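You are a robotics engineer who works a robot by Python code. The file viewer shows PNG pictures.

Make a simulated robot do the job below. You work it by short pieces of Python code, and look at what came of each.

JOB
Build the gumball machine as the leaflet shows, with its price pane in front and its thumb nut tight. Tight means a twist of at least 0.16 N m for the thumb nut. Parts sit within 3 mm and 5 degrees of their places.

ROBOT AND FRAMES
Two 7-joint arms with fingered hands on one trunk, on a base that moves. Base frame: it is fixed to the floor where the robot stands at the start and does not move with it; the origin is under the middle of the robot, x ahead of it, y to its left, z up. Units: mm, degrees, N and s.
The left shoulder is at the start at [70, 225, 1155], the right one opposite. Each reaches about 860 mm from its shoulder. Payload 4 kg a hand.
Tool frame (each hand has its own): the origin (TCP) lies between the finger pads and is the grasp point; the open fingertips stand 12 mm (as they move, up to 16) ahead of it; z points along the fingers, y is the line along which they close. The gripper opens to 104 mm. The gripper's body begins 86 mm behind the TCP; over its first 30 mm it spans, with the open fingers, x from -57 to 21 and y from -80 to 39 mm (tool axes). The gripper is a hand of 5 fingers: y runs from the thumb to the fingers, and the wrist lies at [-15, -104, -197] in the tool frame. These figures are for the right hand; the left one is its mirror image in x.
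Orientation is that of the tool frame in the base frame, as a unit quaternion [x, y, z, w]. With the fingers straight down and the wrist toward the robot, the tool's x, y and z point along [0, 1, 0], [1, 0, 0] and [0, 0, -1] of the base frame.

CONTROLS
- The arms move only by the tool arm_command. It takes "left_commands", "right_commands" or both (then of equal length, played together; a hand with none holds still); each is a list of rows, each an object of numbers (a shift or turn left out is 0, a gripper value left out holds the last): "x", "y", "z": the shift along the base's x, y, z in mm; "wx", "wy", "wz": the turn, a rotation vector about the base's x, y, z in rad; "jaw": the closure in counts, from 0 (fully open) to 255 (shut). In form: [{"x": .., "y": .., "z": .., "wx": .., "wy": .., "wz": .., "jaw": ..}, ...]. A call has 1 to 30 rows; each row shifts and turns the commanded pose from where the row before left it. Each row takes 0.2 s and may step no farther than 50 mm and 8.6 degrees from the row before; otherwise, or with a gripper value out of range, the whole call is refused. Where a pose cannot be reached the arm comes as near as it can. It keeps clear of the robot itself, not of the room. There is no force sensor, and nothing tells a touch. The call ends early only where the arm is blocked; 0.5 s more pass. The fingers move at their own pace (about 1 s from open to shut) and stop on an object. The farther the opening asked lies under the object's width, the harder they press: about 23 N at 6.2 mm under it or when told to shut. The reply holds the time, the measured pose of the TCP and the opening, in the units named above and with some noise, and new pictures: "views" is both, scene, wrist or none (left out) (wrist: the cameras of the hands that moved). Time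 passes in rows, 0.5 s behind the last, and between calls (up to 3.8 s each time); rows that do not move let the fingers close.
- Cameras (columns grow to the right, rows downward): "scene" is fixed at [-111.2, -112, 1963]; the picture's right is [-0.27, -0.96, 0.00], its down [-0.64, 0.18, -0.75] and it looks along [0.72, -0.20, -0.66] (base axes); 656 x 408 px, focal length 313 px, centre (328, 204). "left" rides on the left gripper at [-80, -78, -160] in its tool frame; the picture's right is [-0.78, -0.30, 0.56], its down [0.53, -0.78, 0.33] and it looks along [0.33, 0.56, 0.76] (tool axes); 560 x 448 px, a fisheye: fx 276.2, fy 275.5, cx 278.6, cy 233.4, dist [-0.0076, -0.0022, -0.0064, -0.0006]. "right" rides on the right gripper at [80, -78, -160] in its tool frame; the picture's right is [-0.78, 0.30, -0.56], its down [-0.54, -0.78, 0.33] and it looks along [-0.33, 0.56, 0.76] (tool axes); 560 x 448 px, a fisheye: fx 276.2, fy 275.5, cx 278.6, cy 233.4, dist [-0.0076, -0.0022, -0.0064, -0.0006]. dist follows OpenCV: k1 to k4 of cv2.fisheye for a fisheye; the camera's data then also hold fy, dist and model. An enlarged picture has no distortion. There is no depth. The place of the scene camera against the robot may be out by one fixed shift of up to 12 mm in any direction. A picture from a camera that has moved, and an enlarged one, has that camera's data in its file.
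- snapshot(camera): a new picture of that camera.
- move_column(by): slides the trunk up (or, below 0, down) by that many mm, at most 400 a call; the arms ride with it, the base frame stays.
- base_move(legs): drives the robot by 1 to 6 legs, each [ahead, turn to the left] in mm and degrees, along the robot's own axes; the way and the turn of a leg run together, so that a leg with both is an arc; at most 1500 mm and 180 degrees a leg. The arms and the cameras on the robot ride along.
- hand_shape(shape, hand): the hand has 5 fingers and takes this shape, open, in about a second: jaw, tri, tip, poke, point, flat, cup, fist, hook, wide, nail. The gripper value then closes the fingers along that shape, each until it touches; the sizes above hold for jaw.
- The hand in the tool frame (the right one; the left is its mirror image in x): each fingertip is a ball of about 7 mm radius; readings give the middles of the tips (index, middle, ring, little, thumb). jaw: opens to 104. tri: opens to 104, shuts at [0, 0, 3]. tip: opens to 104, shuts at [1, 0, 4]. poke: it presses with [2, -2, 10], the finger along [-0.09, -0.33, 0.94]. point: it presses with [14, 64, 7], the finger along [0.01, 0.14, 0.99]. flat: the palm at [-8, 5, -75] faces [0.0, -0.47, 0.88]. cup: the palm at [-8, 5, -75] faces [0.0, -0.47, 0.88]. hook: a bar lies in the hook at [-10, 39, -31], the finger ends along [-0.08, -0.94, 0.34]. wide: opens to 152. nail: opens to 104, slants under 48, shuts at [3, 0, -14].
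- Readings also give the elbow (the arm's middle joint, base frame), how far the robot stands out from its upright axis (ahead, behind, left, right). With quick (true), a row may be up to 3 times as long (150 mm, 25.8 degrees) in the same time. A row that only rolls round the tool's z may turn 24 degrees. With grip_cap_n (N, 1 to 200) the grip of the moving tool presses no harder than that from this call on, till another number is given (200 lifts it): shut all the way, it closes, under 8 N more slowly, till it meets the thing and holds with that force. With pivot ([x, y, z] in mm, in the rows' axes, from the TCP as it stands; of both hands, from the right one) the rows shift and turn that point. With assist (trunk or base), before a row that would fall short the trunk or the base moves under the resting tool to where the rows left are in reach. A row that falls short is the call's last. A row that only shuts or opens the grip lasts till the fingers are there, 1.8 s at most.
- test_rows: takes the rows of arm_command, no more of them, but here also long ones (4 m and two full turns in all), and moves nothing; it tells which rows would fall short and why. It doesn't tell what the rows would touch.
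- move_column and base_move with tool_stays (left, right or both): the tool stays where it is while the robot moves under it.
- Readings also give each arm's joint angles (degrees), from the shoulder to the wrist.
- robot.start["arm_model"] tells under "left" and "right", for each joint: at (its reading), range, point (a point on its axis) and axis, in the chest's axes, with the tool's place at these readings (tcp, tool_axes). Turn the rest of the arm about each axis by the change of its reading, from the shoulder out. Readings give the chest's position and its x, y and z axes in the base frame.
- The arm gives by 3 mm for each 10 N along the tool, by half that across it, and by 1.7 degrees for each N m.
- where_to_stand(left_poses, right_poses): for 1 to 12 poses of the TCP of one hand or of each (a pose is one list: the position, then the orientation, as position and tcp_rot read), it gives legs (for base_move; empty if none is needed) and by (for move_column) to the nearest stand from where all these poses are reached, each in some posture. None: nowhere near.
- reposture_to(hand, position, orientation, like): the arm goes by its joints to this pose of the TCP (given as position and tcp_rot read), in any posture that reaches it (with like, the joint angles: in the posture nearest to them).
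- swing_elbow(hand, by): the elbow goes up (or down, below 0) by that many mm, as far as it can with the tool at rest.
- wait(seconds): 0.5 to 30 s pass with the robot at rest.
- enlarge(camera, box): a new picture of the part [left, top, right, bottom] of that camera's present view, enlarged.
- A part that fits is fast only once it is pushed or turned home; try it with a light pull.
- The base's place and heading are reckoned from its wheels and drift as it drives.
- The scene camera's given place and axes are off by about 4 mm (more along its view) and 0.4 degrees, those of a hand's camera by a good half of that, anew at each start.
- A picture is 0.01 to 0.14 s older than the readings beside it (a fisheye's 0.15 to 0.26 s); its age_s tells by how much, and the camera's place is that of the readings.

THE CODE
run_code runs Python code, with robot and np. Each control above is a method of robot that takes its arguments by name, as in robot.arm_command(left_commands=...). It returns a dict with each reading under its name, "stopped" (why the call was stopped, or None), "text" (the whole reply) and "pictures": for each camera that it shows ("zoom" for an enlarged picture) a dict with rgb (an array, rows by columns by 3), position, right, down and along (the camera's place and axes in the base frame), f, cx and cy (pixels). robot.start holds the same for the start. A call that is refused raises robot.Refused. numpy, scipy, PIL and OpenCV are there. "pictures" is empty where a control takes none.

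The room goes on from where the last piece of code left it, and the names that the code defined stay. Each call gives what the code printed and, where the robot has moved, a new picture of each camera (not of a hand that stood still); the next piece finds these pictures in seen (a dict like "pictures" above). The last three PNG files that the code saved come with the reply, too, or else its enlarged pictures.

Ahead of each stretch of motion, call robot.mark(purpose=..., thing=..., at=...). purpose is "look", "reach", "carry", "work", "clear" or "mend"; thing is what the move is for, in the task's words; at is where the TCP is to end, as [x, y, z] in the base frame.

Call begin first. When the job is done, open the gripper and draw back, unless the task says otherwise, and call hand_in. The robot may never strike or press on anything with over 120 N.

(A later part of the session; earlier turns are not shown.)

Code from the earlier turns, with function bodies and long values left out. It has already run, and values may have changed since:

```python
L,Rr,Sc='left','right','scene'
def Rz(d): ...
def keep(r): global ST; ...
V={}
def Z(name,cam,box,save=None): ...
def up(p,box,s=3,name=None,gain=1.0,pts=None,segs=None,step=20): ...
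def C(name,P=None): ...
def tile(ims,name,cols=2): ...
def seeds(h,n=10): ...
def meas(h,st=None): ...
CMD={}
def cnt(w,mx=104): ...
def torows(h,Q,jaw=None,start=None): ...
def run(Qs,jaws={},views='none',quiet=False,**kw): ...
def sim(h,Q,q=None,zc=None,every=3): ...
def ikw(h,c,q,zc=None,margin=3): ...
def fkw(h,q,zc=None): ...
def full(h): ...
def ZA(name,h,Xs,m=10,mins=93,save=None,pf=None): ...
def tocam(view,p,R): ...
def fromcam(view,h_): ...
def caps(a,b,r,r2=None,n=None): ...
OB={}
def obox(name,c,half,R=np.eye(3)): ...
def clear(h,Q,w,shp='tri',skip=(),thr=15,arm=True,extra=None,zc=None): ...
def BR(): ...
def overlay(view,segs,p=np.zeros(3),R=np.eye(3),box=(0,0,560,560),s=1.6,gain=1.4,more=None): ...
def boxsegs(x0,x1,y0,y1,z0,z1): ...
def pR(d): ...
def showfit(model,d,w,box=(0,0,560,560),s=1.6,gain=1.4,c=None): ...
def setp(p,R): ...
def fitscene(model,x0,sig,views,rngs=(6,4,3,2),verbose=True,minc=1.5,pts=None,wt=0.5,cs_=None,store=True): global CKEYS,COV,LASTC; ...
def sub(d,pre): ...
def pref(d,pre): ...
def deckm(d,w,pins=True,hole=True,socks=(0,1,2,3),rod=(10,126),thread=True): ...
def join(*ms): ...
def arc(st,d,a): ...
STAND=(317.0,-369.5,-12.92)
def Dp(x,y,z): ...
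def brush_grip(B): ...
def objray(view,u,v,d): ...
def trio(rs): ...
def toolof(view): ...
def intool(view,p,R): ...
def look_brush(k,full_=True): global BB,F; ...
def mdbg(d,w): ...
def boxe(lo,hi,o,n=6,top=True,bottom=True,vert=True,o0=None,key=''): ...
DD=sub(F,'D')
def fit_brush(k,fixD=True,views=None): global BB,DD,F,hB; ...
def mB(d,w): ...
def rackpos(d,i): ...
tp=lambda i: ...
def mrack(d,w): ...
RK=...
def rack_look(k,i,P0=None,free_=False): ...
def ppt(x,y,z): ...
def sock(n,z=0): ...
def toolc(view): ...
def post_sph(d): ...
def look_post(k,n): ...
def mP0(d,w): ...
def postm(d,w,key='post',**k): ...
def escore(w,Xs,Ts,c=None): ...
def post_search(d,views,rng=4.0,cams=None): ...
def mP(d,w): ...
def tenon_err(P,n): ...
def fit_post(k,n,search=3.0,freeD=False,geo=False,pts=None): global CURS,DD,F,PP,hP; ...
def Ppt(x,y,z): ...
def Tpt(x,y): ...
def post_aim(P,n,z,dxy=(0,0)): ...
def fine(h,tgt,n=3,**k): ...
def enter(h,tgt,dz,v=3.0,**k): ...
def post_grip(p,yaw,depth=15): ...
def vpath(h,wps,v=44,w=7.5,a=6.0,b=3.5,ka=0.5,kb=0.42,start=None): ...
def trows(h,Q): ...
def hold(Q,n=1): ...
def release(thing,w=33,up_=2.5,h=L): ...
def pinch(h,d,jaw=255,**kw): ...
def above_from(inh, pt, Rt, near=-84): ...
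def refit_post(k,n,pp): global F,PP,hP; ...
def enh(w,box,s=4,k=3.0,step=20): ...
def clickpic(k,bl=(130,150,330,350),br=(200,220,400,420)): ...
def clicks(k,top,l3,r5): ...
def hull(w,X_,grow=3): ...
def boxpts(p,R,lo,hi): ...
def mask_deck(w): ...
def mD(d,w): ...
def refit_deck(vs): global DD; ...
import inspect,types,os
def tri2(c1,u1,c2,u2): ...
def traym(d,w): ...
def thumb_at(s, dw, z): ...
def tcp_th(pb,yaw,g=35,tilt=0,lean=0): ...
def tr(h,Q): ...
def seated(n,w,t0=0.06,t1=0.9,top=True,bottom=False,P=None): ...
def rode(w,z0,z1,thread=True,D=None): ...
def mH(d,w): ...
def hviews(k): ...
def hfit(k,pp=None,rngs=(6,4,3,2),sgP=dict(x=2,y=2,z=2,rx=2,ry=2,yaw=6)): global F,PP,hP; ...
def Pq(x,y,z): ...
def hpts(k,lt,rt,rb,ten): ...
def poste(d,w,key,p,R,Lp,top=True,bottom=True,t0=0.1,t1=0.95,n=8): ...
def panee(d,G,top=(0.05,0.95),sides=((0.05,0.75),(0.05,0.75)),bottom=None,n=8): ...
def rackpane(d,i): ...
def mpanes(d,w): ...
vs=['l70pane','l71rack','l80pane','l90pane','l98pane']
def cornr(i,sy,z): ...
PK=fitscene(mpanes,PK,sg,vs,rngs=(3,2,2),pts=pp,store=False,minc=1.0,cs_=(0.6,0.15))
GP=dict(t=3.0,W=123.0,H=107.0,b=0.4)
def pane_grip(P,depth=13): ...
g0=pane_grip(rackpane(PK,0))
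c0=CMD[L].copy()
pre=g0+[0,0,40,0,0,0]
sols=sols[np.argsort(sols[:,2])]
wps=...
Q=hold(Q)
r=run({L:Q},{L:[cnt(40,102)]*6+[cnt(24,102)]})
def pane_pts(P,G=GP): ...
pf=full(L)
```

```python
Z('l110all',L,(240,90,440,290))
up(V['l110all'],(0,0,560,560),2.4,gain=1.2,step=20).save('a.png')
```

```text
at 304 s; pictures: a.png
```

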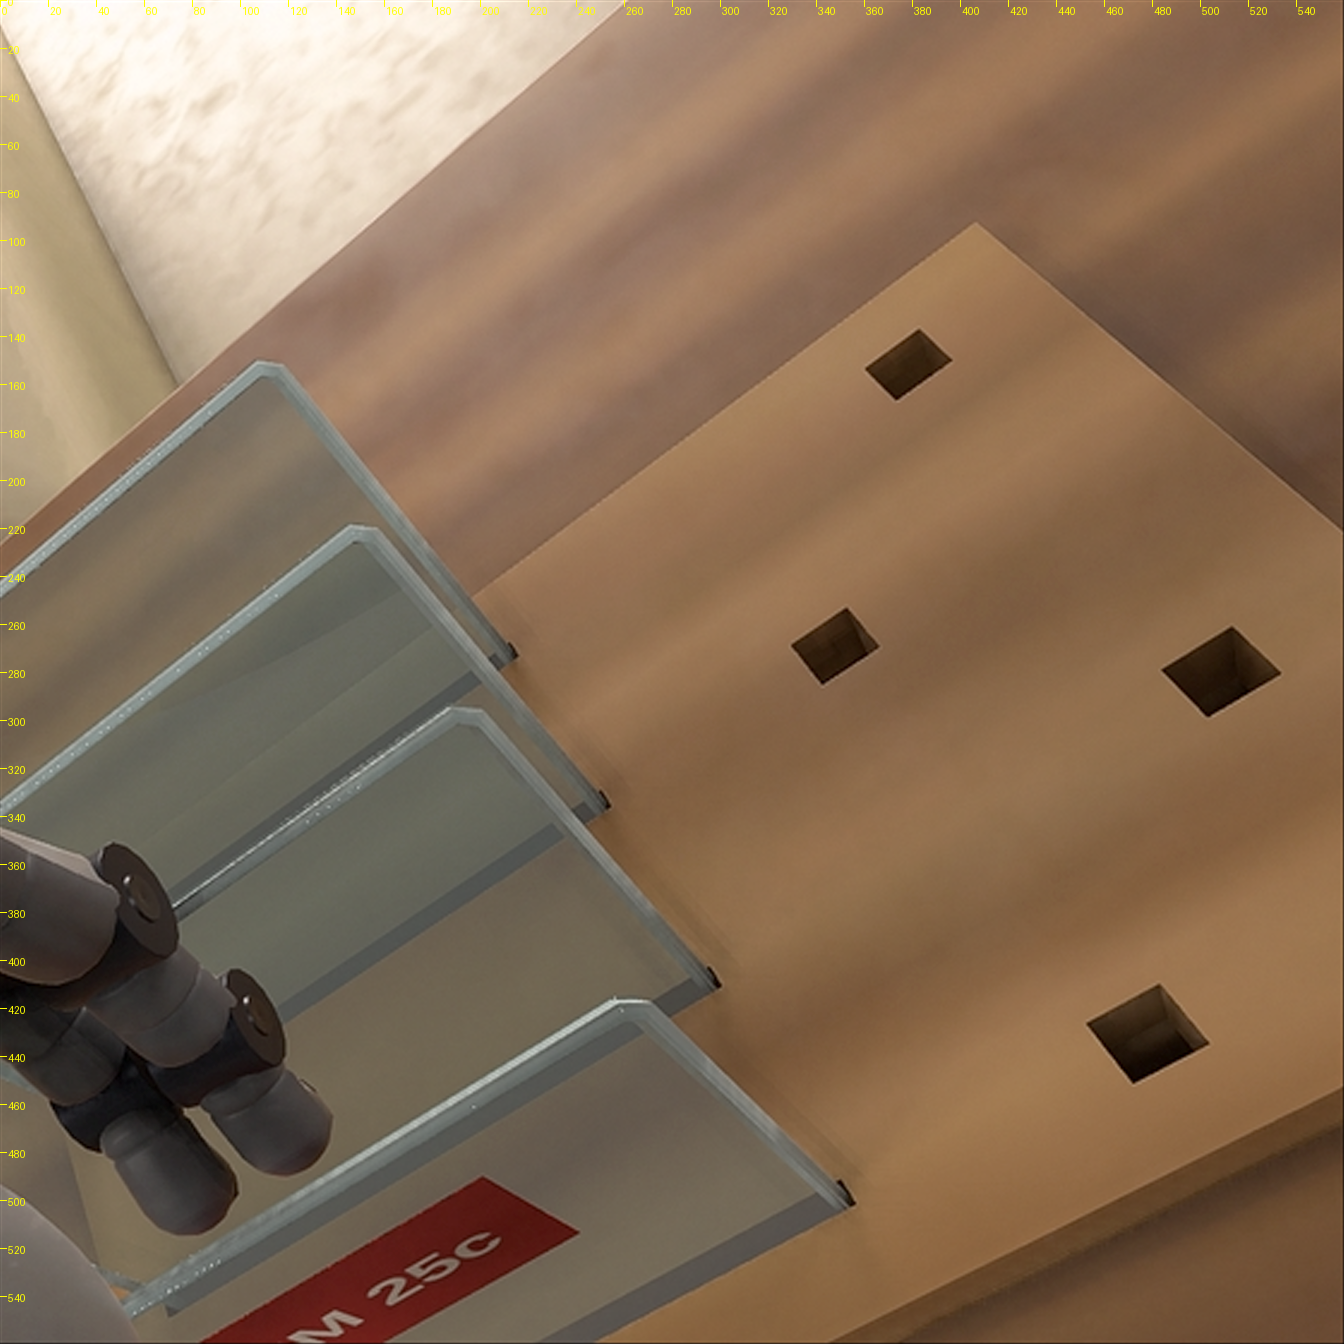

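```python
def mpanes(d,w):
    if w.startswith('l11'): return join(*[panee(rackpane(d,i),d,top=(0.05,0.45),sides=((0.06,0.75),None)) for i in range(4)])
    return join(*[panee(rackpane(d,i),d) for i in range(4)])
def cornv(i): return lambda d:(lambda p,R:p+R@np.array([0,-(d['W']/2-0.4),-0.4]))(*pR(rackpane(d,i)))
def cornr(i,sy,z): return lambda d:(lambda p,R:p+R@np.array([0,sy*(d['W']/2-(1.9 if z<0 else 0.4)),z if z<=0 else z-p[2]]))(*pR(rackpane(d,i)))
pp=[(w,cornr(i,-1,-1.7),uv) for w,l in{'l70pane':[(243,146),(159,173),(86,197),(22,219)],'l98pane':[(348,117),None,(158,184),(90,210)],'l80pane':[(270,164),(183,205),(111,237),(44,267)],'l90pane':[(401,54),(286,112),(188,157),(104,202)]}.items() for i,uv in enumerate(l) if uv]
pp+=[('l70pane',cornr(i,1,801.4),uv) for i,uv in enumerate([(427,412),(329,421),(244,428),(169,436)])]
pp+=[('l110all',cornv(i),uv) for i,uv in enumerate([(264,414),(194,292),(149,216),(110,148)])]
pp+=[('l110all',(lambda d,i=i:[RK[f'x{i}'],RK[f'y{i}'],801.4]),uv) for i,uv in enumerate([(478,430),(348,269),(508,280),(378,151)])]
x0=dict(PK,**{f'd{a}{i}':0 for a in'xy' for i in range(4)}); sg=dict(x=3,y=3,z=5,yaw=.5,pitch=1,t=.2,W=3,H=.01,**{f'dx{i}':3 for i in range(4)},**{f'dy{i}':1 for i in range(4)})
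PK=fitscene(mpanes,x0,sg,[],rngs=(0,),pts=pp,store=False,cs_=(0.8,0.2))
PK=fitscene(mpanes,PK,sg,vs+['l110all'],rngs=(3,2,2),pts=pp,store=True,minc=1.0,cs_=(0.8,0.2))
tile([showfit(mpanes,PK,w,s=1.4,gain=1.2) for w in('l110all','l90pane')],'a.png',cols=2)
ih=intool('l110all',*pR(rackpane(PK,0))); print(ih)
```

```text
x=744.91±0.83 y=223.16±0.72 z=894.52±0.94 yaw=6.30±0.34 pitch=44.27±0.26 t=2.89±0.20 W=123.83±0.54 dx0=1.17±0.92 dx1=0.65±0.92 dx2=-1.20±1.04 dx3=-1.04±1.26 dy0=0.01±0.62 dy1=0.19±0.53 dy2=-0.25±0.53 dy3=0.09±0.64
  cams {'st86left': [-0.1, 0.61, 0.2, 0.09, -0.03, 0.07], 'st119left': [-0.05, 0.28, -1.02, 0.11, -0.09, -0.04], 'st98left': [-1.08, 0.26, -0.06, 0.18, 0.25, 0.13], 'st110left': [-0.39, -0.02, -0.46, -0.09, -0.02, -0.19], 'st134left': [0.0, 0.06, 0.54, -0.13, 0.13, 0.01]} n [] med 1.27 pts [-0.8 -1.  -0.8  1.   1.   0.   0.6  0.7  0.4 -0.3  0.1  0.5 -0.8  0.1 -0.6 -0.6 -0.4 -0.4 -0.8  0.2  1.4  1.5  1.6 -0.1 -1.8  0.4 -0.1  1.  -0.2 -1.8  0.2
  0.3 -0.1  0.6 -0.6 -0.4  0.7 -0.6 -1.1 -0.8  3.5  8.8  1.1 -0.  -0.6 -0.7 -1.7  0.6 -1.8  0.   1.8 -1.8 -0.2  0.2]
x=744.65±0.51 y=223.22±0.62 z=894.64±0.59 yaw=6.07±0.13 pitch=44.20±0.18 t=2.88±0.11 W=123.53±0.36 dx0=1.61±0.36 dx1=0.96±0.32 dx2=-0.33±0.41 dx3=-0.45±0.58 dy0=-0.21±0.51 dy1=0.07±0.50 dy2=-0.04±0.50 dy3=0.22±0.52
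  cams {'st86left': [-0.03, 0.88, 0.35, 0.05, -0.03, 0.1], 'st87left': [-0.18, -0.01, -0.19, 0.06, 0.1, 0.03], 'st98left': [-1.04, 0.39, 0.03, 0.12, 0.27, 0.11], 'st110left': [-0.22, -0.12, -0.63, -0.13, 0.01, -0.19], 'st119left': [-0.26, 0.26, -1.22, 0.06, -0.07, 0.05], 'st134left': [0.03, 0.08, 0.6, -0.14, 0.12, 0.02]} n [129, 63, 91, 70, 103, 44] med 0.53 pts [-0.7 -0.8 -0.6  0.9  0.5  0.6  0.4  0.5  0.8  0.3 -0.1  1.2 -0.7  0.  -0.3 -0.3  0.  -0.3 -1.   1.2  1.5  1.7  1.3  0.3 -1.6  0.3 -0.7  1.8 -0.3 -2.  -0.1
  0.3 -0.4  0.4 -0.6  0.   0.5 -0.9 -1.3 -0.7  3.7  9.1  0.5 -0.4 -0.4 -1.  -1.8  0.6 -1.9  0.   1.7 -1.8 -0.3  0.2]
(array([  0.65,  -1.6 , -15.94]), array([[-0.  ,  1.  , -0.  ],
       [ 1.  ,  0.  ,  0.02],
       [ 0.02, -0.  , -1.  ]]))
at 304 s; pictures: a.png
```

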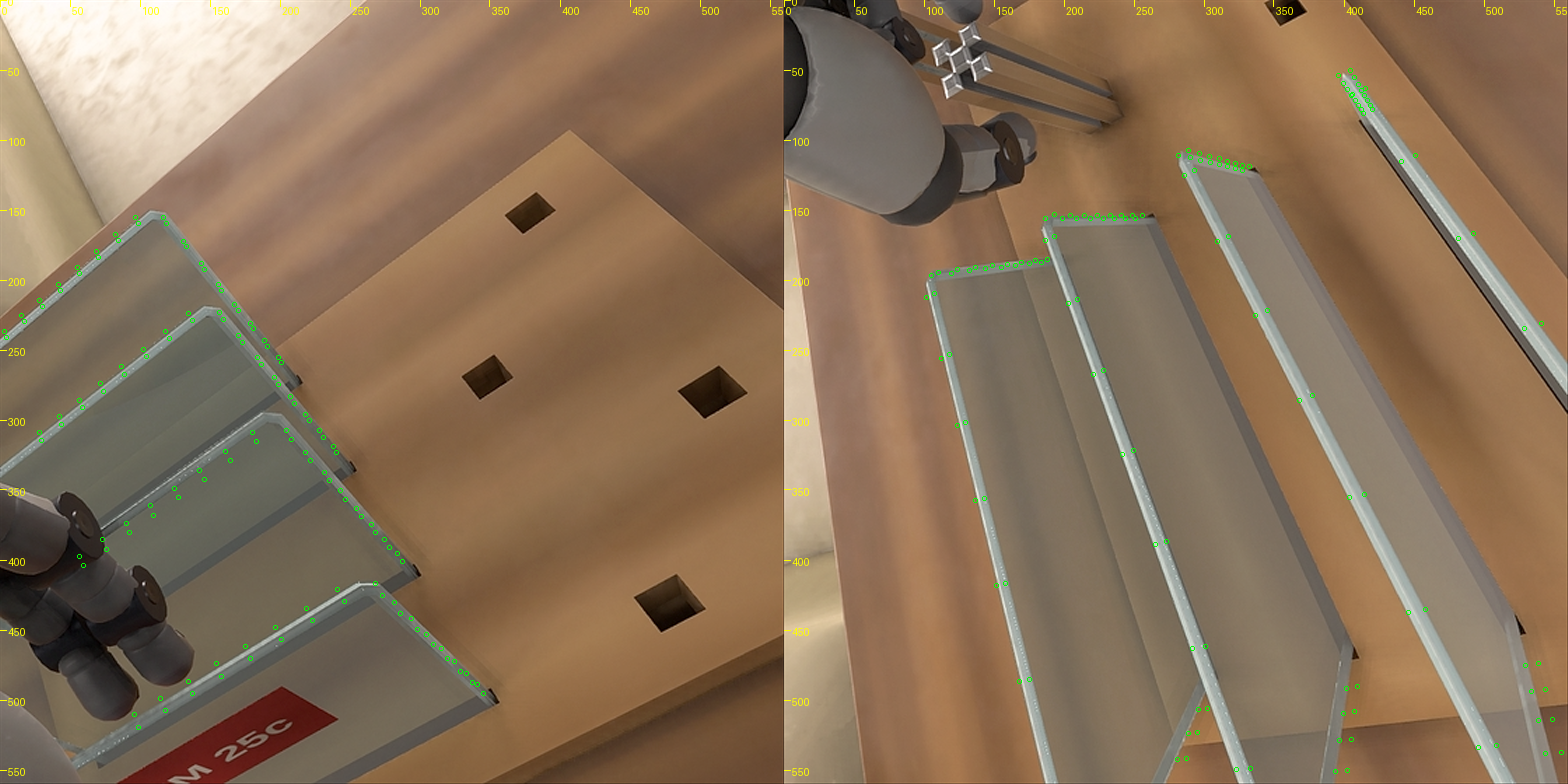

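```python
GP=dict(t=2.8,W=123.6,H=107.5,b=0.4)
SIDE=dict(F=(-1,0,0),B=(1,0,0),Lf=(0,1,-90),Rt=(0,-1,-90))
def slot(n,z=0): sx,sy,_=SIDE[n]; return Dp(sx*DD['q'],sy*DD['q'],z)
def pane_sph(depth=16): return [s for z in(-depth+3,40,107.5-depth-3) for s in caps((-59,0,z),(59,0,z),3,n=12)]
tF=np.r_[slot('F',109+14+107.5-16),5,0,0]; print(tF)
c0=CMD[L].copy(); up0=c0+[0,0,26,0,0,0]
Qc=vpath(L,[c0+[4,-45,75,0,0,0],[775,20,1050,2,0,0],[765,-180,1135,0,0,0],[690,-400,1160,3,0,0],[626,-480,1150,5,0,0],tF],v=44,start=up0,a=12,b=4)
OB2=dict(OB); del OB['panes']
for i in range(1,4): p,R=pR(rackpane(PK,i)); obox(f'pane{i}',p-[0,0,54],(3,62,54),R)
sim(L,Qc); clear(L,Qc,3,extra=pane_sph(),thr=30); trows(L,np.vstack([[up0],Qc,[tF-[0,0,60,0,0,0]],[tF-[0,0,123,0,0,0]]]))
```

```text
[ 619.13 -489.32 1135.04    5.      0.      0.  ]
0 [746. 214. 916.   6.   0.   0.] [  8. 117. -73.  98.  62.  12.  54.] 0.1 0.0 [ 490.  131. 1371.]
3 [757. 134. 986.   6.   0.   0.] [ 14. 128. -66. 115.  66.  -1.  54.] 0.0 0.0 [ 457.  106. 1423.]
6 [ 775.   22. 1049.    2.    0.    0.] [ 17. 134. -49. 130.  70. -17.  59.] 0.0 0.0 [ 441.   87. 1449.]
9 [ 771.  -94. 1107.    0.    0.    0.] [ 14. 137. -22. 140.  78. -33.  71.] 0.0 0.0 [ 450.   67. 1471.]
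12 [ 760. -218. 1142.    0.    0.    0.] [ -1. 147.  12. 142.  88. -41.  91.] 0.1 0.0 [ 500.    1. 1514.]
15 [ 719. -340. 1157.    2.    0.    0.] [-33. 147.  62. 138.  92. -75. 112.] 0.0 0.0 [ 630.  -41. 1473.]
18 [ 656. -446. 1157.    4.    0.    0.] [-45. 147.  80. 133.  96. -87. 134.] 87.3 22.4 [ 673.  -53. 1437.]
21 [ 623. -484. 1145.    5.    0.    0.] [-45. 147.  80. 133.  97. -85. 145.] 131.7 32.6 [ 671.  -52. 1438.]
23 [ 619. -489. 1135.    5.    0.    0.] [-45. 147.  79. 134.  96. -84. 147.] 138.6 34.1 [ 672.  -52. 1438.]
clear: held/rod 0@17, held/pNR 14@23, held/pNL 15@23, held/rackb 25@0
27 left hand would fall short: row 18, 19, 20, 21, 22, 23, 24, 25, 26, 27 (row 18: joint 2 at its end (1 is at the shoulder); short by 21.0 mm and 0.0 degrees; another posture of the arm reaches the last pose; with assist the robot looks for a place from which the rows are in reach)
at 304 s; pictures: scene
```

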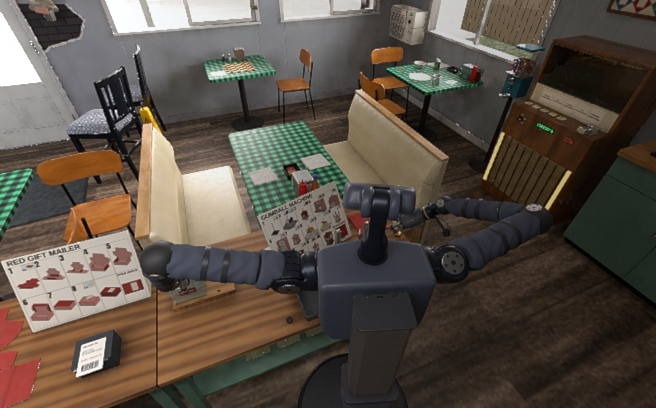

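```python
def postures(h,c,zc=None,n=40,m=8,margin=3):
    sols=[]
    for sd in seeds(h,n):
        q,e,ea,el=ikw(h,c,sd,zc=zc,margin=margin)
        if e<0.5 and ea<0.3: sols.append(q)
    if not sols: print('  none'); return []
    sols=np.array(sols); sols=sols[np.argsort(sols[:,2])]
    for q in sols[::max(1,len(sols)//m)]: print('  ',q.round(0),fkw(h,q,zc)[2][3].round(0))
    return sols
for zc in(1236,1320):
    for nm,c in dict(F=tF,Fd=tF-[0,0,123,0,0,0],p3=pane_grip(rackpane(PK,3),16)).items():
        print(zc,nm); postures(L,c,zc,m=6)
```

```text
1236 F
   [ 166.  -10. -114.  123.  121.  -55.  124.] [ 500. -259. 1547.]
   [ 114.   -1.  -85.  123.   90. -109.  139.] [ 722. -256. 1374.]
   [ 114.   -1.  -84.  123.   89. -110.  139.] [ 723. -257. 1372.]
   [ 113.   -1.  -84.  123.   89. -111.  139.] [ 724. -258. 1368.]
   [113.  -1. -84. 123. -91. 111. -41.] [ 725. -258. 1366.]
   [113.  -1. -84. 123. -91. 111. -41.] [ 725. -258. 1365.]
1236 Fd
   [ 142.  -20. -118.  126.  -87.   61.  -27.] [ 596. -336. 1470.]
   [ 128.  -14. -113.  126.   86.  -76.  153.] [ 661. -316. 1425.]
   [ 101.   -5. -101.  126.   73. -105.  148.] [ 737. -286. 1297.]
   [  99.   -5. -100.  126.   71. -107.  147.] [ 740. -285. 1285.]
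   [  96.   -4.  -98.  126.   69. -111.  146.] [ 743. -282. 1266.]
   [  96.   -4.  -98.  126. -111.  111.  -34.] [ 743. -282. 1265.]
   [  96.   -4.  -98.  126.   69. -111.  146.] [ 744. -282. 1265.]
   [  95.   -4.  -98.  126.   69. -111.  145.] [ 744. -282. 1264.]
   [  95.   -4.  -98.  126.   69. -111.  145.] [ 744. -282. 1264.]
   [  95.   -4.  -98.  126.   69. -111.  145.] [ 744. -282. 1264.]
   [  95.   -4.  -98.  126.   69. -112.  145.] [ 744. -281. 1261.]
1236 p3
   [  94.   93. -126.   69.  114.  -24.  -17.] [ 512.  156. 1224.]
   [  3.  93. -41.  69. 126. -20. -23.] [ 524.  153. 1242.]
   [-31. 100. -19.  69. 156. -15. -43.] [ 549.  143. 1270.]
   [-13.  61.  28.  69.  69. -55. -16.] [ 483.  123. 1083.]
   [-63.  86.  34.  69. 110. -26. -16.] [ 507.  156. 1216.]
   [ 13.  39.  50.  69.  35. -77. -35.] [ 552.   34. 1000.]
1320 F
   [ 131.   -9. -108.  126.   91.  -79.  148.] [ 660. -291. 1528.]
   [ 107.   -4.  -96.  126.   79. -105.  146.] [ 733. -278. 1411.]
   [ 102.   -4.  -94.  126. -104.  110.  -36.] [ 739. -277. 1387.]
   [ 102.   -4.  -94.  126.   76. -110.  144.] [ 740. -277. 1386.]
   [ 102.   -4.  -94.  126.   76. -110.  144.] [ 740. -277. 1386.]
   [ 101.   -4.  -93.  126.   76. -111.  144.] [ 740. -277. 1382.]
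   [ 101.   -4.  -93.  126. -104.  111.  -36.] [ 740. -277. 1382.]
   [ 101.   -3.  -93.  126.   75. -112.  144.] [ 741. -277. 1379.]
1320 Fd
   [  94.   -9. -114.  122. -118.   99.  -28.] [ 735. -305. 1335.]
   [  84.   -5. -109.  122.   55. -109.  146.] [ 741. -285. 1281.]
   [  -4.  -17.  -58.  122.  -53. -111.   45.] [ 399. -275. 1010.]
   [  -7.  -19.  -57.  122.  -55. -109.   43.] [ 383. -280. 1014.]
   [  -8.  -20.  -57.  122.  -56. -107.   42.] [ 376. -282. 1017.]
   [  -8.  -20.  -56.  122.  123.  107. -138.] [ 374. -283. 1017.]
   [  -8.  -20.  -56.  122.  -57. -107.   42.] [ 374. -283. 1017.]
1320 p3
   [  61.   81. -111.   57.  -19.   14.  126.] [ 562.  137. 1281.]
   [ 35.  82. -78.  57. -39.  16. 140.] [ 548.  141. 1268.]
   [  6.  79. -39.  57. 119. -21. -29.] [ 530.  142. 1245.]
   [ -8.  71.  -9.  57.  97. -30. -22.] [ 509.  136. 1206.]
   [ -1.  50.  26.  57.  61. -52. -29.] [ 506.   84. 1115.]
   [  4.  44.  36.  57.  51. -58. -34.] [ 520.   59. 1093.]
   [ 31.  28.  74.  57.   9. -73. -61.] [ 620.  -30. 1082.]
at 304 s; pictures: none, as the robot has not moved
```

```python
cands={'a':[c0+[4,-45,55,0,0,0],[780,10,960,-6,0,0],[775,-190,975,-16,0,0],[725,-295,1060,-12,0,0],[660,-370,1140,-3,0,0],[624,-470,1148,5,0,0],tF],
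'b':[c0+[4,-45,55,0,0,0],[780,10,970,-6,0,0],[770,-200,1010,-20,0,0],[720,-320,1120,-18,0,0],[650,-410,1150,-5,0,0],[622,-478,1146,5,0,0],tF]}
for k,w in cands.items():
    Qc=vpath(L,w,v=44,start=up0,a=12,b=4); print(k); sim(L,Qc); clear(L,Qc,3,extra=pane_sph(),thr=40); trows(L,np.vstack([[up0],Qc,[tF-[0,0,60,0,0,0]],[tF-[0,0,123,0,0,0]]]))
```

```text
a
0 [747. 211. 914.   6.   0.   0.] [  9. 117. -73.  98.  63.  11.  53.] 0.1 0.0 [ 488.  133. 1369.]
3 [763. 112. 948.   3.   0.   0.] [ 34. 118. -76. 116.  61. -13.  47.] 0.0 0.0 [ 430.  143. 1355.]
6 [780. -16. 962.  -8.   0.   0.] [ 40. 110. -68. 129.  52. -31.  54.] 0.0 0.0 [ 450.  155. 1316.]
9 [ 777. -146.  970.  -15.    0.    0.] [ 43.  92. -61. 139.  45. -55.  61.] 0.0 0.0 [ 521.  153. 1237.]
12 [ 750. -257. 1020.  -14.    0.    0.] [ 49.  61. -50. 144.  48. -94.  67.] 6.5 1.8 [ 634.   78. 1135.]
15 [ 692. -332. 1108.   -8.    0.    0.] [  89.   37.  -69.  144.   72. -115.  102.] 8.3 2.7 [ 744.  -47. 1239.]
18 [ 636. -430. 1147.    3.    0.    0.] [ 110.   11.  -79.  133.   89. -115.  135.] 0.0 0.0 [ 744. -195. 1351.]
21 [ 621. -480. 1143.    5.    0.    0.] [ 111.    0.  -81.  124.   88. -115.  138.] 0.1 0.0 [ 731. -251. 1356.]
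23 [ 619. -489. 1135.    5.    0.    0.] [ 110.   -1.  -82.  123.   87. -114.  139.] 0.0 0.0 [ 730. -261. 1352.]
clear: held/leaflet 3@10, held/pNR 14@23, held/pNL 15@23, held/rackb 22@0, held/pane1 29@3, fing/pane1 30@0, held/rod 39@17
27 left hand would fall short: row 14, 15, 16, 17, 18, 19, 20, 21, 22, 23, 24, 25, 26, 27 (row 14: joint 4 at its end (1 is at the shoulder); short by 40.0 mm and 1.0 degrees; another posture of the arm reaches the last pose; with assist the robot looks for a place from which the rows are in reach)
b
0 [747. 211. 913.   6.   0.   0.] [  9. 117. -73.  98.  63.  11.  53.] 0.1 0.0 [ 488.  133. 1368.]
3 [763. 114. 951.   3.   0.   0.] [ 33. 119. -75. 116.  62. -12.  47.] 0.0 0.0 [ 431.  141. 1360.]
6 [780. -11. 974.  -8.   0.   0.] [ 38. 113. -65. 129.  56. -30.  51.] 0.0 0.0 [ 446.  152. 1329.]
9 [ 775. -138.  994.  -18.    0.    0.] [ 40.  96. -53. 140.  53. -52.  54.] 0.1 0.0 [ 506.  156. 1259.]
12 [ 757. -249. 1049.  -20.    0.    0.] [ 50.  65. -43. 144.  56. -91.  60.] 2.5 0.7 [ 625.   91. 1149.]
15 [ 709. -336. 1128.  -17.    0.    0.] [  81.   40.  -57.  144.   69. -114.   86.] 0.5 0.2 [ 736.  -33. 1206.]
18 [ 639. -433. 1150.   -1.    0.    0.] [ 108.   11.  -77.  133.   86. -115.  130.] 0.0 0.0 [ 748. -190. 1342.]
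21 [ 621. -482. 1144.    5.    0.    0.] [ 111.    0.  -81.  124.   88. -115.  138.] 0.1 0.0 [ 731. -253. 1356.]
23 [ 619. -489. 1135.    5.    0.    0.] [ 110.   -1.  -82.  123.   87. -114.  139.] 0.0 0.0 [ 730. -261. 1351.]
clear: held/pNR 14@23, held/pNL 15@23, held/leaflet 17@10, held/rackb 22@0, fing/pane1 29@0, held/pane1 30@3, held/rod 34@17
27 left hand would fall short: row 14, 15, 16, 17, 18, 19, 20, 21, 22, 23, 24 (row 14: joint 4 at its end (1 is at the shoulder); short by 33.0 mm and 0.0 degrees; another posture of the arm reaches the last pose; with assist the robot looks for a place from which the rows are in reach)
at 304 s; pictures: scene
```

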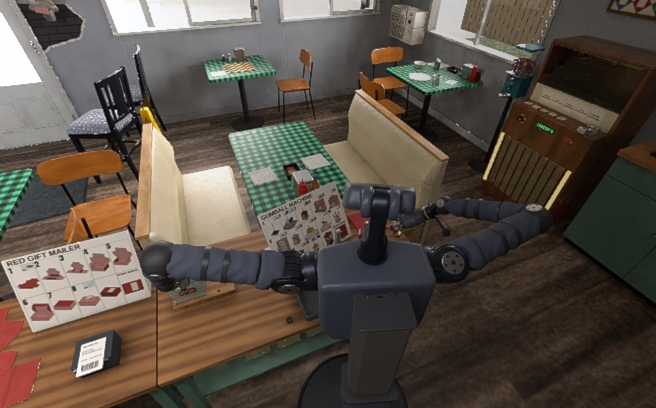

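```python
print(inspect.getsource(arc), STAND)
RNG=np.array(robot.start['arm_model']['left']['range'],float)
def simq(h,Q,q,zc=None):
    out=[];err=0
    for c in Q:
        q,e,ea,el=ikw(h,c,q,zc=zc,margin=2); out.append(q); err=max(err,e+3*ea)
    return np.array(out),err
def top_pose(n,dz=14,depth=16): return np.r_[slot(n,109+dz+107.5-depth),DD['yaw']+SIDE[n][2],0,0]
def carry_wps(n,g):
    t=top_pose(n)
    a=[g+[4,-45,65,0,0,0]]
    if n=='F': return a+[[g[0]*0.4+445,0,1030,0,0,0],[700,-220,1110,-5,0,0],[640,-400,1150,2,0,0],t+[1,8,9,0,0,0],t]
    if n=='B': return a+[[g[0]*0.5+385,0,1030,0,0,0],[765,-200,1115,-3,0,0],[753,-380,1152,3,0,0],t+[0,8,9,0,0,0],t]
    if n=='Lf': return a+[[g[0]*0.4+450,20,1030,-12,0,0],[730,-180,1110,-48,0,0],[690,-350,1150,-78,0,0],t+[0,6,8,0,0,0],t]
    if n=='Rt': return a+[[g[0]*0.4+450,20,1040,-12,0,0],[730,-190,1130,-45,0,0],[700,-400,1190,-75,0,0],[692,-510,1182,-84,0,0],t+[0,1,9,0,0,0],t]
S0=tuple(STAND); qn=np.array(ST['left_joint angles'])
for back,turn,zc in[(60,0,1236),(90,0,1236),(120,0,1236),(90,0,1290),(120,0,1290),(100,-10,1236),(100,10,1236),(140,0,1236)]:
    STAND=arc(S0,-back,turn); row=f'{back} {turn} {zc} '
    for i,n in enumerate(('F','B','Lf','Rt')):
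        g=pane_grip(rackpane(PK,i),16); q0=ikw(L,g,qn,zc=zc)[0]
        Q=np.vstack([[g],vpath(L,carry_wps(n,g),start=g+[0,0,26,0,0,0],a=12),[top_pose(n)-[0,0,z,0,0,0] for z in(40,80,123)]])
        qs,err=simq(L,Q,q0,zc); m=np.minimum(qs-RNG[:,0],RNG[:,1]-qs).min(0)
        row+=f'| {n} err{err:.0f} j{m.argmin()+1}:{m.min():.0f} q4 {qs[:,3].min():.0f}-{qs[:,3].max():.0f} q2max {qs[:,1].max():.0f} '
    print(row)
STAND=S0
```

```text
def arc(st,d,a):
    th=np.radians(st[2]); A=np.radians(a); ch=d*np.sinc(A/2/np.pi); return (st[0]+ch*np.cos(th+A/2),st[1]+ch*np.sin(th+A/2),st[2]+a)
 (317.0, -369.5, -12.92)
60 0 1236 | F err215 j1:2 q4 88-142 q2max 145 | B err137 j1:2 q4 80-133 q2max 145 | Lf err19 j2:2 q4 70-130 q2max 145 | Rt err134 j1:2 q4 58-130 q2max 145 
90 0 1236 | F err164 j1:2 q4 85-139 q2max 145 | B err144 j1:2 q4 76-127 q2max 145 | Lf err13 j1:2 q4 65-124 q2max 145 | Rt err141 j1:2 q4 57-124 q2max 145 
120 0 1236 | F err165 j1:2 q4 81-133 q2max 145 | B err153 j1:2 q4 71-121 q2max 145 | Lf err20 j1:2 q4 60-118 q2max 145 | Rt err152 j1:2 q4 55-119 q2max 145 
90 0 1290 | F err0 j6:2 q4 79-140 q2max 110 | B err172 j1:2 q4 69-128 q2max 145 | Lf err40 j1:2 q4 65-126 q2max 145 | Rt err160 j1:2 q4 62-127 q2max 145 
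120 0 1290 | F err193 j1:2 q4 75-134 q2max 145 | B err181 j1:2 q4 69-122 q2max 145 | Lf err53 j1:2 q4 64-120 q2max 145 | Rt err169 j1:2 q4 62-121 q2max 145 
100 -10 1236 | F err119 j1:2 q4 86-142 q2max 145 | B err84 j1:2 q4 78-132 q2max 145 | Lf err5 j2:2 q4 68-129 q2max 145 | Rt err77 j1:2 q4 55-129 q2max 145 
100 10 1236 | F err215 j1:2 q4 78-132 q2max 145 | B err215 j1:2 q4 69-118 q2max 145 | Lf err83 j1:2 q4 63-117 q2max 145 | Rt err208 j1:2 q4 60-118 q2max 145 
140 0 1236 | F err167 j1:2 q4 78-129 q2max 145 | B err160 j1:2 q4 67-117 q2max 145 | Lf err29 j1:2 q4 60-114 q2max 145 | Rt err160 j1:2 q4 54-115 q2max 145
at 304 s; pictures: none, as the robot has not moved
```

```python
def carry_wps(n,g):
    t=top_pose(n)
    a=[g+[3,-45,48,0,0,0]]; x1=g[0]*0.45+420
    if n=='F': return a+[[x1,10,955,-3,0,0],[725,-170,990,-10,0,0],[680,-290,1085,-6,0,0],[640,-385,1143,1,0,0],t+[1,12,9,0,0,0],t]
    if n=='B': return a+[[x1,10,955,-3,0,0],[765,-150,1010,-6,0,0],[765,-260,1110,-3,0,0],[757,-360,1148,2,0,0],t+[0,12,9,0,0,0],t]
    if n=='Lf': return a+[[x1,30,955,-10,0,0],[735,-130,1000,-38,0,0],[705,-270,1095,-66,0,0],[685,-370,1146,-81,0,0],t+[0,5,7,0,0,0],t]
    if n=='Rt': return a+[[x1,30,955,-10,0,0],[735,-130,1010,-38,0,0],[712,-280,1125,-64,0,0],[698,-420,1186,-80,0,0],[692,-520,1180,-85,0,0],t+[0,1,9,0,0,0],t]
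for back,turn,zc in[(0,0,1330),(0,0,1400),(50,0,1330),(50,0,1380),(80,0,1236),(80,0,1290),(80,0,1330),(110,0,1290),(80,-8,1300)]:
    STAND=arc(S0,-back,turn); row=f'{back} {turn} {zc} '
    for i,n in enumerate(('F','B','Lf','Rt')):
        g=pane_grip(rackpane(PK,i),16); q0=ikw(L,g,qn,zc=zc)[0]
        Q=np.vstack([[g],vpath(L,carry_wps(n,g),start=g+[0,0,26,0,0,0],a=12),[top_pose(n)-[0,0,z,0,0,0] for z in(40,80,123)]])
        qs,err=simq(L,Q,q0,zc); m=np.minimum(qs-RNG[:,0],RNG[:,1]-qs).min(0)
        row+=f'| {n} err{err:.0f} j{m.argmin()+1}:{m.min():.0f} q4 {qs[:,3].min():.0f}-{qs[:,3].max():.0f} q2max {qs[:,1].max():.0f} '
    print(row)
STAND=S0
```

```text
0 0 1330 | F err260 j1:2 q4 82-142 q2max 145 | B err12 j4:2 q4 75-142 q2max 102 | Lf err47 j1:2 q4 66-142 q2max 145 | Rt err163 j1:2 q4 55-142 q2max 145 
0 0 1400 | F err289 j1:2 q4 69-142 q2max 145 | B err256 j1:2 q4 62-142 q2max 145 | Lf err0 j4:5 q4 52-139 q2max 92 | Rt err0 j3:2 q4 37-140 q2max 93 
50 0 1330 | F err20 j4:2 q4 78-142 q2max 100 | B err185 j1:2 q4 69-135 q2max 145 | Lf err61 j1:2 q4 59-133 q2max 145 | Rt err167 j1:2 q4 66-134 q2max 145 
50 0 1380 | F err279 j1:2 q4 69-142 q2max 145 | B err0 j3:2 q4 60-132 q2max 90 | Lf err0 j3:2 q4 48-131 q2max 88 | Rt err43 j3:2 q4 29-132 q2max 88 
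80 0 1236 | F err0 j6:2 q4 86-141 q2max 116 | B err141 j1:2 q4 77-130 q2max 145 | Lf err14 j2:2 q4 67-129 q2max 145 | Rt err138 j1:2 q4 59-129 q2max 145 
80 0 1290 | F err0 j6:2 q4 80-142 q2max 105 | B err166 j1:2 q4 71-130 q2max 145 | Lf err38 j1:2 q4 67-128 q2max 145 | Rt err158 j1:2 q4 63-129 q2max 145 
80 0 1330 | F err211 j1:2 q4 74-141 q2max 145 | B err0 j6:2 q4 65-129 q2max 92 | Lf err97 j1:2 q4 66-127 q2max 145 | Rt err177 j1:2 q4 67-128 q2max 145 
110 0 1290 | F err0 j6:2 q4 76-136 q2max 108 | B err178 j1:2 q4 69-124 q2max 145 | Lf err47 j1:2 q4 65-122 q2max 145 | Rt err166 j1:2 q4 63-123 q2max 145 
80 -8 1300 | F err27 j3:2 q4 80-142 q2max 111 | B err0 j6:2 q4 72-135 q2max 106 | Lf err20 j2:2 q4 62-134 q2max 145 | Rt err117 j1:2 q4 58-134 q2max 145
at 304 s; pictures: none, as the robot has not moved
```

```python
import re
def tq(h,Q,shift=(0,0,0),first=None):
    Q=np.array(Q,float); Q=Q+np.r_[shift,0,0,0]
    if len(Q)>30: Q=Q[np.unique(np.linspace(0,len(Q)-1,30).round().astype(int))]
    t=robot.test_rows(**{h+'_commands':torows(h,Q)})['text'].split('\n')[0]
    if 'every row' in t: return 'ok'
    m=re.search(r'row ([\d, ]+) \(row \d+: ([^;(]*)',t); s=re.search(r'short by ([\d.]+)',t)
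    rows=[int(a) for a in m.group(1).split(',')] if m else []
    return f"X{rows[0]}-{rows[-1]}/{len(Q)} {m.group(2)[:14]} {s.group(1) if s else ''}" if m else t[:100]
hd=Rz(STAND[2])[:,0]
def fullpath(n,i,wf=carry_wps):
    g=pane_grip(rackpane(PK,i),16)
    return np.vstack([[g,g+[0,0,26,0,0,0]],vpath(L,wf(n,g),start=g+[0,0,26,0,0,0],a=25,b=14),[top_pose(n)-[0,0,z,0,0,0] for z in(60,123)]])
for back,up_ in[(0,0),(0,100),(0,160),(60,0),(60,60),(60,120),(90,0),(90,50),(90,100),(120,0),(120,60)]:
    print(back,up_,[tq(L,fullpath(n,i),hd*back-[0,0,up_]) for i,n in enumerate(('F','B','Lf','Rt'))])
```

```text
0 0 ['X11-24/24 joint 4 at its 44.0', 'X12-17/24 joint 4 at its 29.0', 'ok', 'X22-27/27 joint 1, 2 at  21.0']
0 100 ['X13-24/24 joint 4 at its 44.0', 'ok', 'X23-23/23 joint 1, 2 at  51.0', 'X4-27/27 joint 3, 7 at  22.0']
0 160 ['X11-24/24 joint 1, 5 at  33.0', 'ok', 'ok', 'ok']
60 0 ['X14-17/24 joint 4 at its 41.0', 'ok', 'ok', 'X21-27/27 joint 2, 7 at  23.0']
60 60 ['X15-17/24 joint 4 at its 43.0', 'ok', 'X3-23/23 joint 7 at its 18.0', 'X16-24/27 joint 6, 7 at  12.0']
60 120 ['ok', 'X4-24/24 joint 3, 7 at  42.0', 'ok', 'ok']
90 0 ['ok', 'X19-24/24 joint 1, 2 at  41.0', 'X23-23/23 joint 2, 7 at  22.0', 'X15-26/27 joint 6, 7 at  44.0']
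90 50 ['ok', 'ok', 'X3-23/23 joint 7 at its 26.0', 'X17-22/27 joint 6, 7 at  33.0']
90 100 ['X18-24/24 joint 1, 2 at  44.0', 'X3-24/24 joint 7 at its 19.0', 'ok', 'ok']
120 0 ['ok', 'X18-24/24 joint 1, 2 at  7.0', 'X23-23/23 joint 1, 2, 7  6.0', 'X1-27/27 joint 1 at its 40.0']
120 60 ['ok', 'X3-24/24 joint 7 at its 30.0', 'ok', 'ok']
at 304 s; pictures: scene
```

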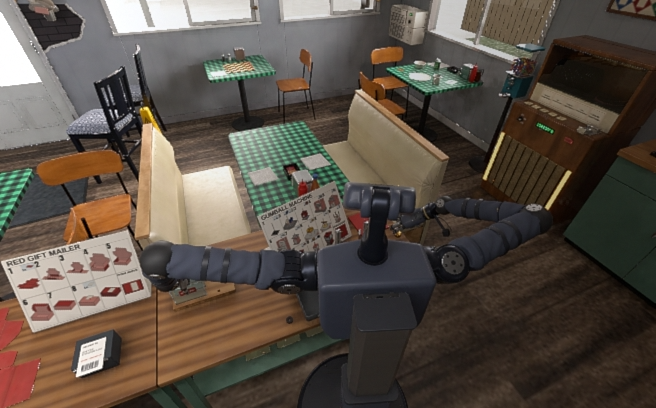

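```python
def tq2(back,up_,wps,n='F'):
    sh=np.r_[hd*back-[0,0,up_],0,0,0]; st=up0-sh
    Q=np.vstack([[st],vpath(L,wps,start=st,a=12,b=14),[top_pose(n)-[0,0,z,0,0,0] for z in(60,123)]])
    return tq(L,Q,sh[:3])
t=top_pose('F')
for back,up_ in[(80,60),(90,50),(100,50),(100,70),(90,80)]:
    out=[]
    for w in([[700,60,975,0,0,0],[715,-150,1000,-8,0,0],[680,-290,1085,-6,0,0],[640,-385,1143,1,0,0],t+[1,12,9,0,0,0],t],
             [[680,60,990,2,0,0],[690,-150,1040,-3,0,0],[660,-300,1115,0,0,0],[630,-410,1148,3,0,0],t+[1,12,9,0,0,0],t],
             [[690,60,975,2,0,0],[700,-170,1020,-3,0,0],[670,-310,1100,0,0,0],[635,-400,1146,3,0,0],t+[1,12,9,0,0,0],t]): out.append(tq2(back,up_,w))
    print(back,up_,out)
```

```text
80 60 ['ok', 'X12-19/23 joint 4 at its 33.0', 'ok']
90 50 ['ok', 'ok', 'ok']
100 50 ['ok', 'ok', 'ok']
100 70 ['ok', 'ok', 'ok']
90 80 ['ok', 'ok', 'ok']
at 304 s; pictures: scene
```

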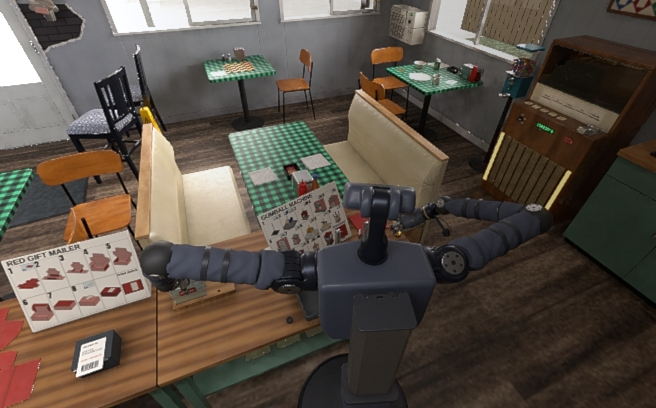

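```python
print('right',tq(Rr,[CMD[Rr]+np.r_[hd*s*95-[0,0,0],0,0,0] for s in(.25,.5,.75,1)]+[CMD[Rr]+np.r_[hd*95-[0,0,s*60],0,0,0] for s in(.5,1)]))
hQ0=tocam('l110all',*pR(rackpane(PK,0)))
pinch(L,np.zeros(3),255,grip_cap_n=14)
robot.mark(purpose='carry',thing='price pane',at=(top_pose('F')-[0,0,123,0,0,0])[:3].tolist())
Q=vpath(L,[CMD[L]+[-0.5,0,16,0,0,0],CMD[L]+[-1,0,32,0,0,0]],v=14,a=5,b=7)
r=run({L:hold(Q)}); print(r['left_fingertips'])
pf=full(L); V['l111']=pf; p,R=fromcam('l111',hQ0)
ZA('l111pane',L,pane_pts(setp(p,R)),m=8,pf=pf)
overlay('l111pane',boxsegs(-1.4,1.4,-61.8,61.8,-107.5,0),*fromcam('l111pane',hQ0)).save('a.png')
```

```text
right ok
left at [745.9 222.5 878.5   6.3   0.3   0.4] err [ 0.2 -0.8  0.3 -0.   0.3  0.4] w 0.1 q [ 12. 111. -77.  93.  64.  12.  49.] elb [ 491.  147. 1335.] zc 1236.5
tips [[-9.0, 3.9, 4.2], [8.3, 4.3, 4.4], [24.3, -6.4, -56.3], [36.5, -7.8, -63.3], [0.1, -9.4, 2.9]] 
left at [744.2 222.2 910.2   6.3   0.2   0.3] err [-0.5 -1.1 -0.  -0.   0.2  0.3] w 0.1 q [  8. 116. -74.  96.  62.  14.  54.] elb [ 491.  132. 1364.] zc 1236.5
[[-7.8, 4.5, 3.8], [6.8, 3.5, 3.6], [25.0, -5.9, -64.8], [35.6, -6.7, -70.4], [0.2, -7.6, 3.1]]
at 306 s; pictures: scene, left, a.png
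```

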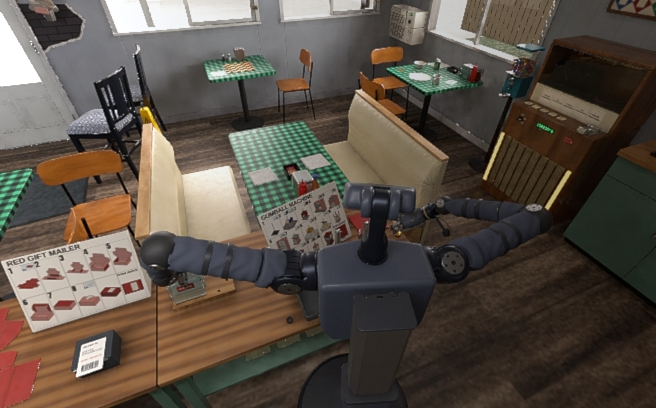

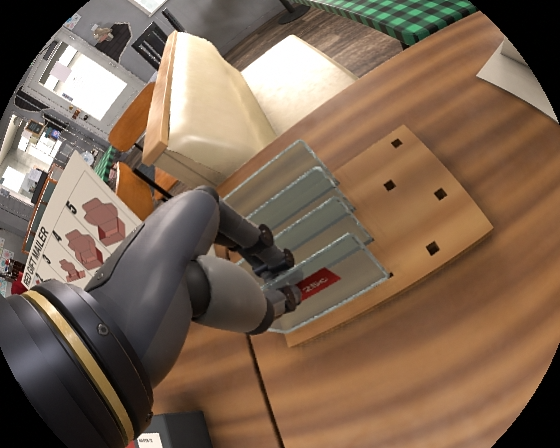

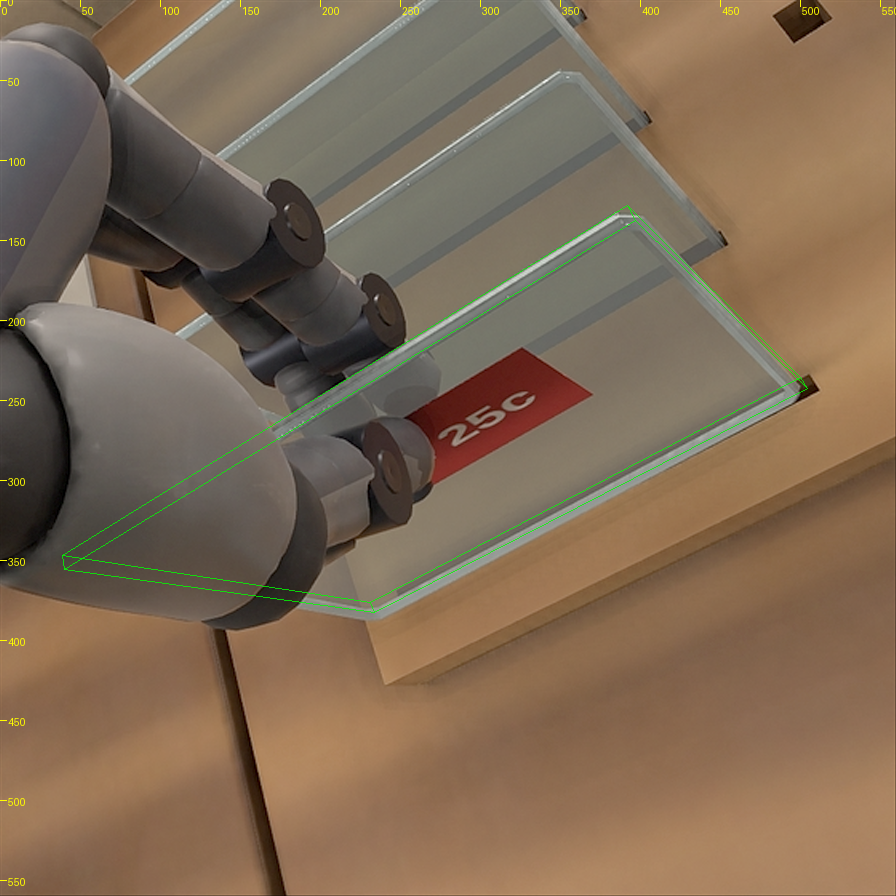

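```python
r=keep(robot.base_move(legs=[[-95,0]],tool_stays='right')); print(r['text'][:1500]); 
print({k:v for k,v in r.items() if 'base' in k})
```

```text
time_s: 308.5
left_position: [652.0, 243.5, 910.2]
left_tcp_rot: [0.667, 0.745, 0.001, 0.004]
left_gripper_width: 0.1
left_shape: tri
left_fingertips: [[-7.8, 4.5, 3.8], [8.2, 3.9, 3.8], [25.3, -4.3, -65.7], [37.0, -5.6, -71.1], [-0.6, -7.3, 2.6]]
left_joint angles: [7.7, 116.3, -74.1, 95.8, 62.0, 13.6, 54.0]
left_elbow: [401.2, 153.2, 1366.3]
right_position: [718.0, -700.7, 985.6]
right_tcp_rot: [-0.005, 0.966, 0.002, 0.257]
right_gripper_width: 66.3
right_shape: tri
right_fingertips: [[9.1, 41.1, 3.3], [-8.7, 41.7, 4.3], [-24.4, -6.6, -56.6], [-36.7, -7.8, -62.2], [-0.8, -42.0, 3.2]]
right_joint angles: [-67.6, 123.9, 45.3, 96.3, -29.0, 34.7, 63.8]
right_elbow: [368.0, -884.3, 1295.2]
trunk travel left (down, up): [-732.0, 208.0]
robot x, y, heading: [225.5, -350.4, -12.9]
stands out: [584.0, 270.0, 738.0, 569.0]
chest position: [224.2, -347.8, 1236.6]
chest axes: [[0.9746, -0.2238, 0.0001], [0.2238, 0.9746, -0.0002], [-0.0001, 0.0002, 1.0]]
{}
at 309 s; pictures: scene, left
```

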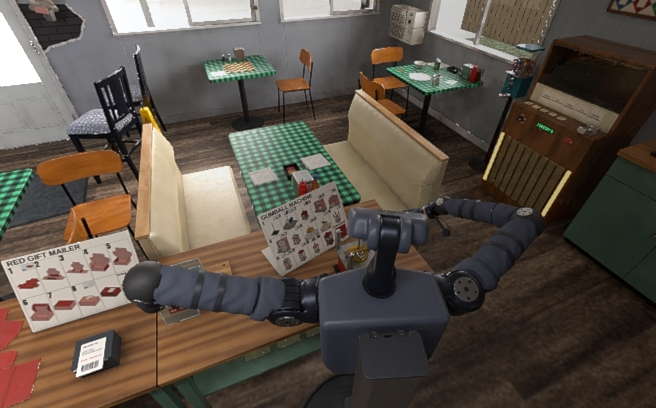

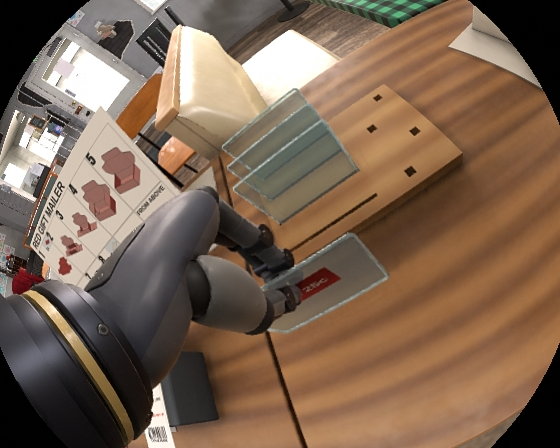

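```python
pf=full(L); V['l112']=pf
ZA('l112rack',L,np.vstack([pane_pts(rackpane(PK,i)) for i in(1,3)]+[[[RK['x3'],RK['y3'],801],[RK['x0'],RK['y0'],801]]]),m=8,pf=pf)
r=keep(robot.move_column(by=60,tool_stays='right')); print(r['stopped'],r['chest position'],r['chest axes'][0])
STAND=(r['chest position'][0],r['chest position'][1],float(np.degrees(np.arctan2(r['chest axes'][0][1],r['chest axes'][0][0])))); print(STAND)
oldL=CMD[L].copy(); CMD[L]=oldL+np.r_[-95*hd[:2],60,0,0,0]; print(CMD[L],meas(L),CMD[Rr],meas(Rr))
Z('r112deck',Rr,(150,50,320,220))
def mS(d,w):
    D=sub(d,'D'); return deckm(D,w,hole=False,rod=(45,126),thread=True,pins=False,socks=[])
x0=pref(DD,'D'); F=fitscene(mS,x0,{k_:0.02 for k_ in x0},['r112deck'],rngs=(12,9,7,4,3,2),cs_=(2,0.3))
tile([showfit(mS,F,'r112deck',s=1.4),showfit(mpanes,PK,'l112rack',s=1.4,c=C('l112rack'))],'a.png')
```

```text
None [226.1, -347.5, 1295.0] [0.9746, -0.2241, -0.0001]
(226.1, -347.5, -12.949526022046124)
[652.11 244.55 970.22   6.34   0.     0.  ] [651.1  243.3  970.1    6.16   0.18   0.31] [ 720. -700.  985.   91.  -30.    0.] [ 717.7  -701.8   984.7    90.61  -29.8     0.07]

  cams {'st138right': [1.86, 0.67, 1.11, -0.01, -0.13, 0.02]} n [58] med 0.25 pts
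at 310 s; pictures: scene, left, a.png
```

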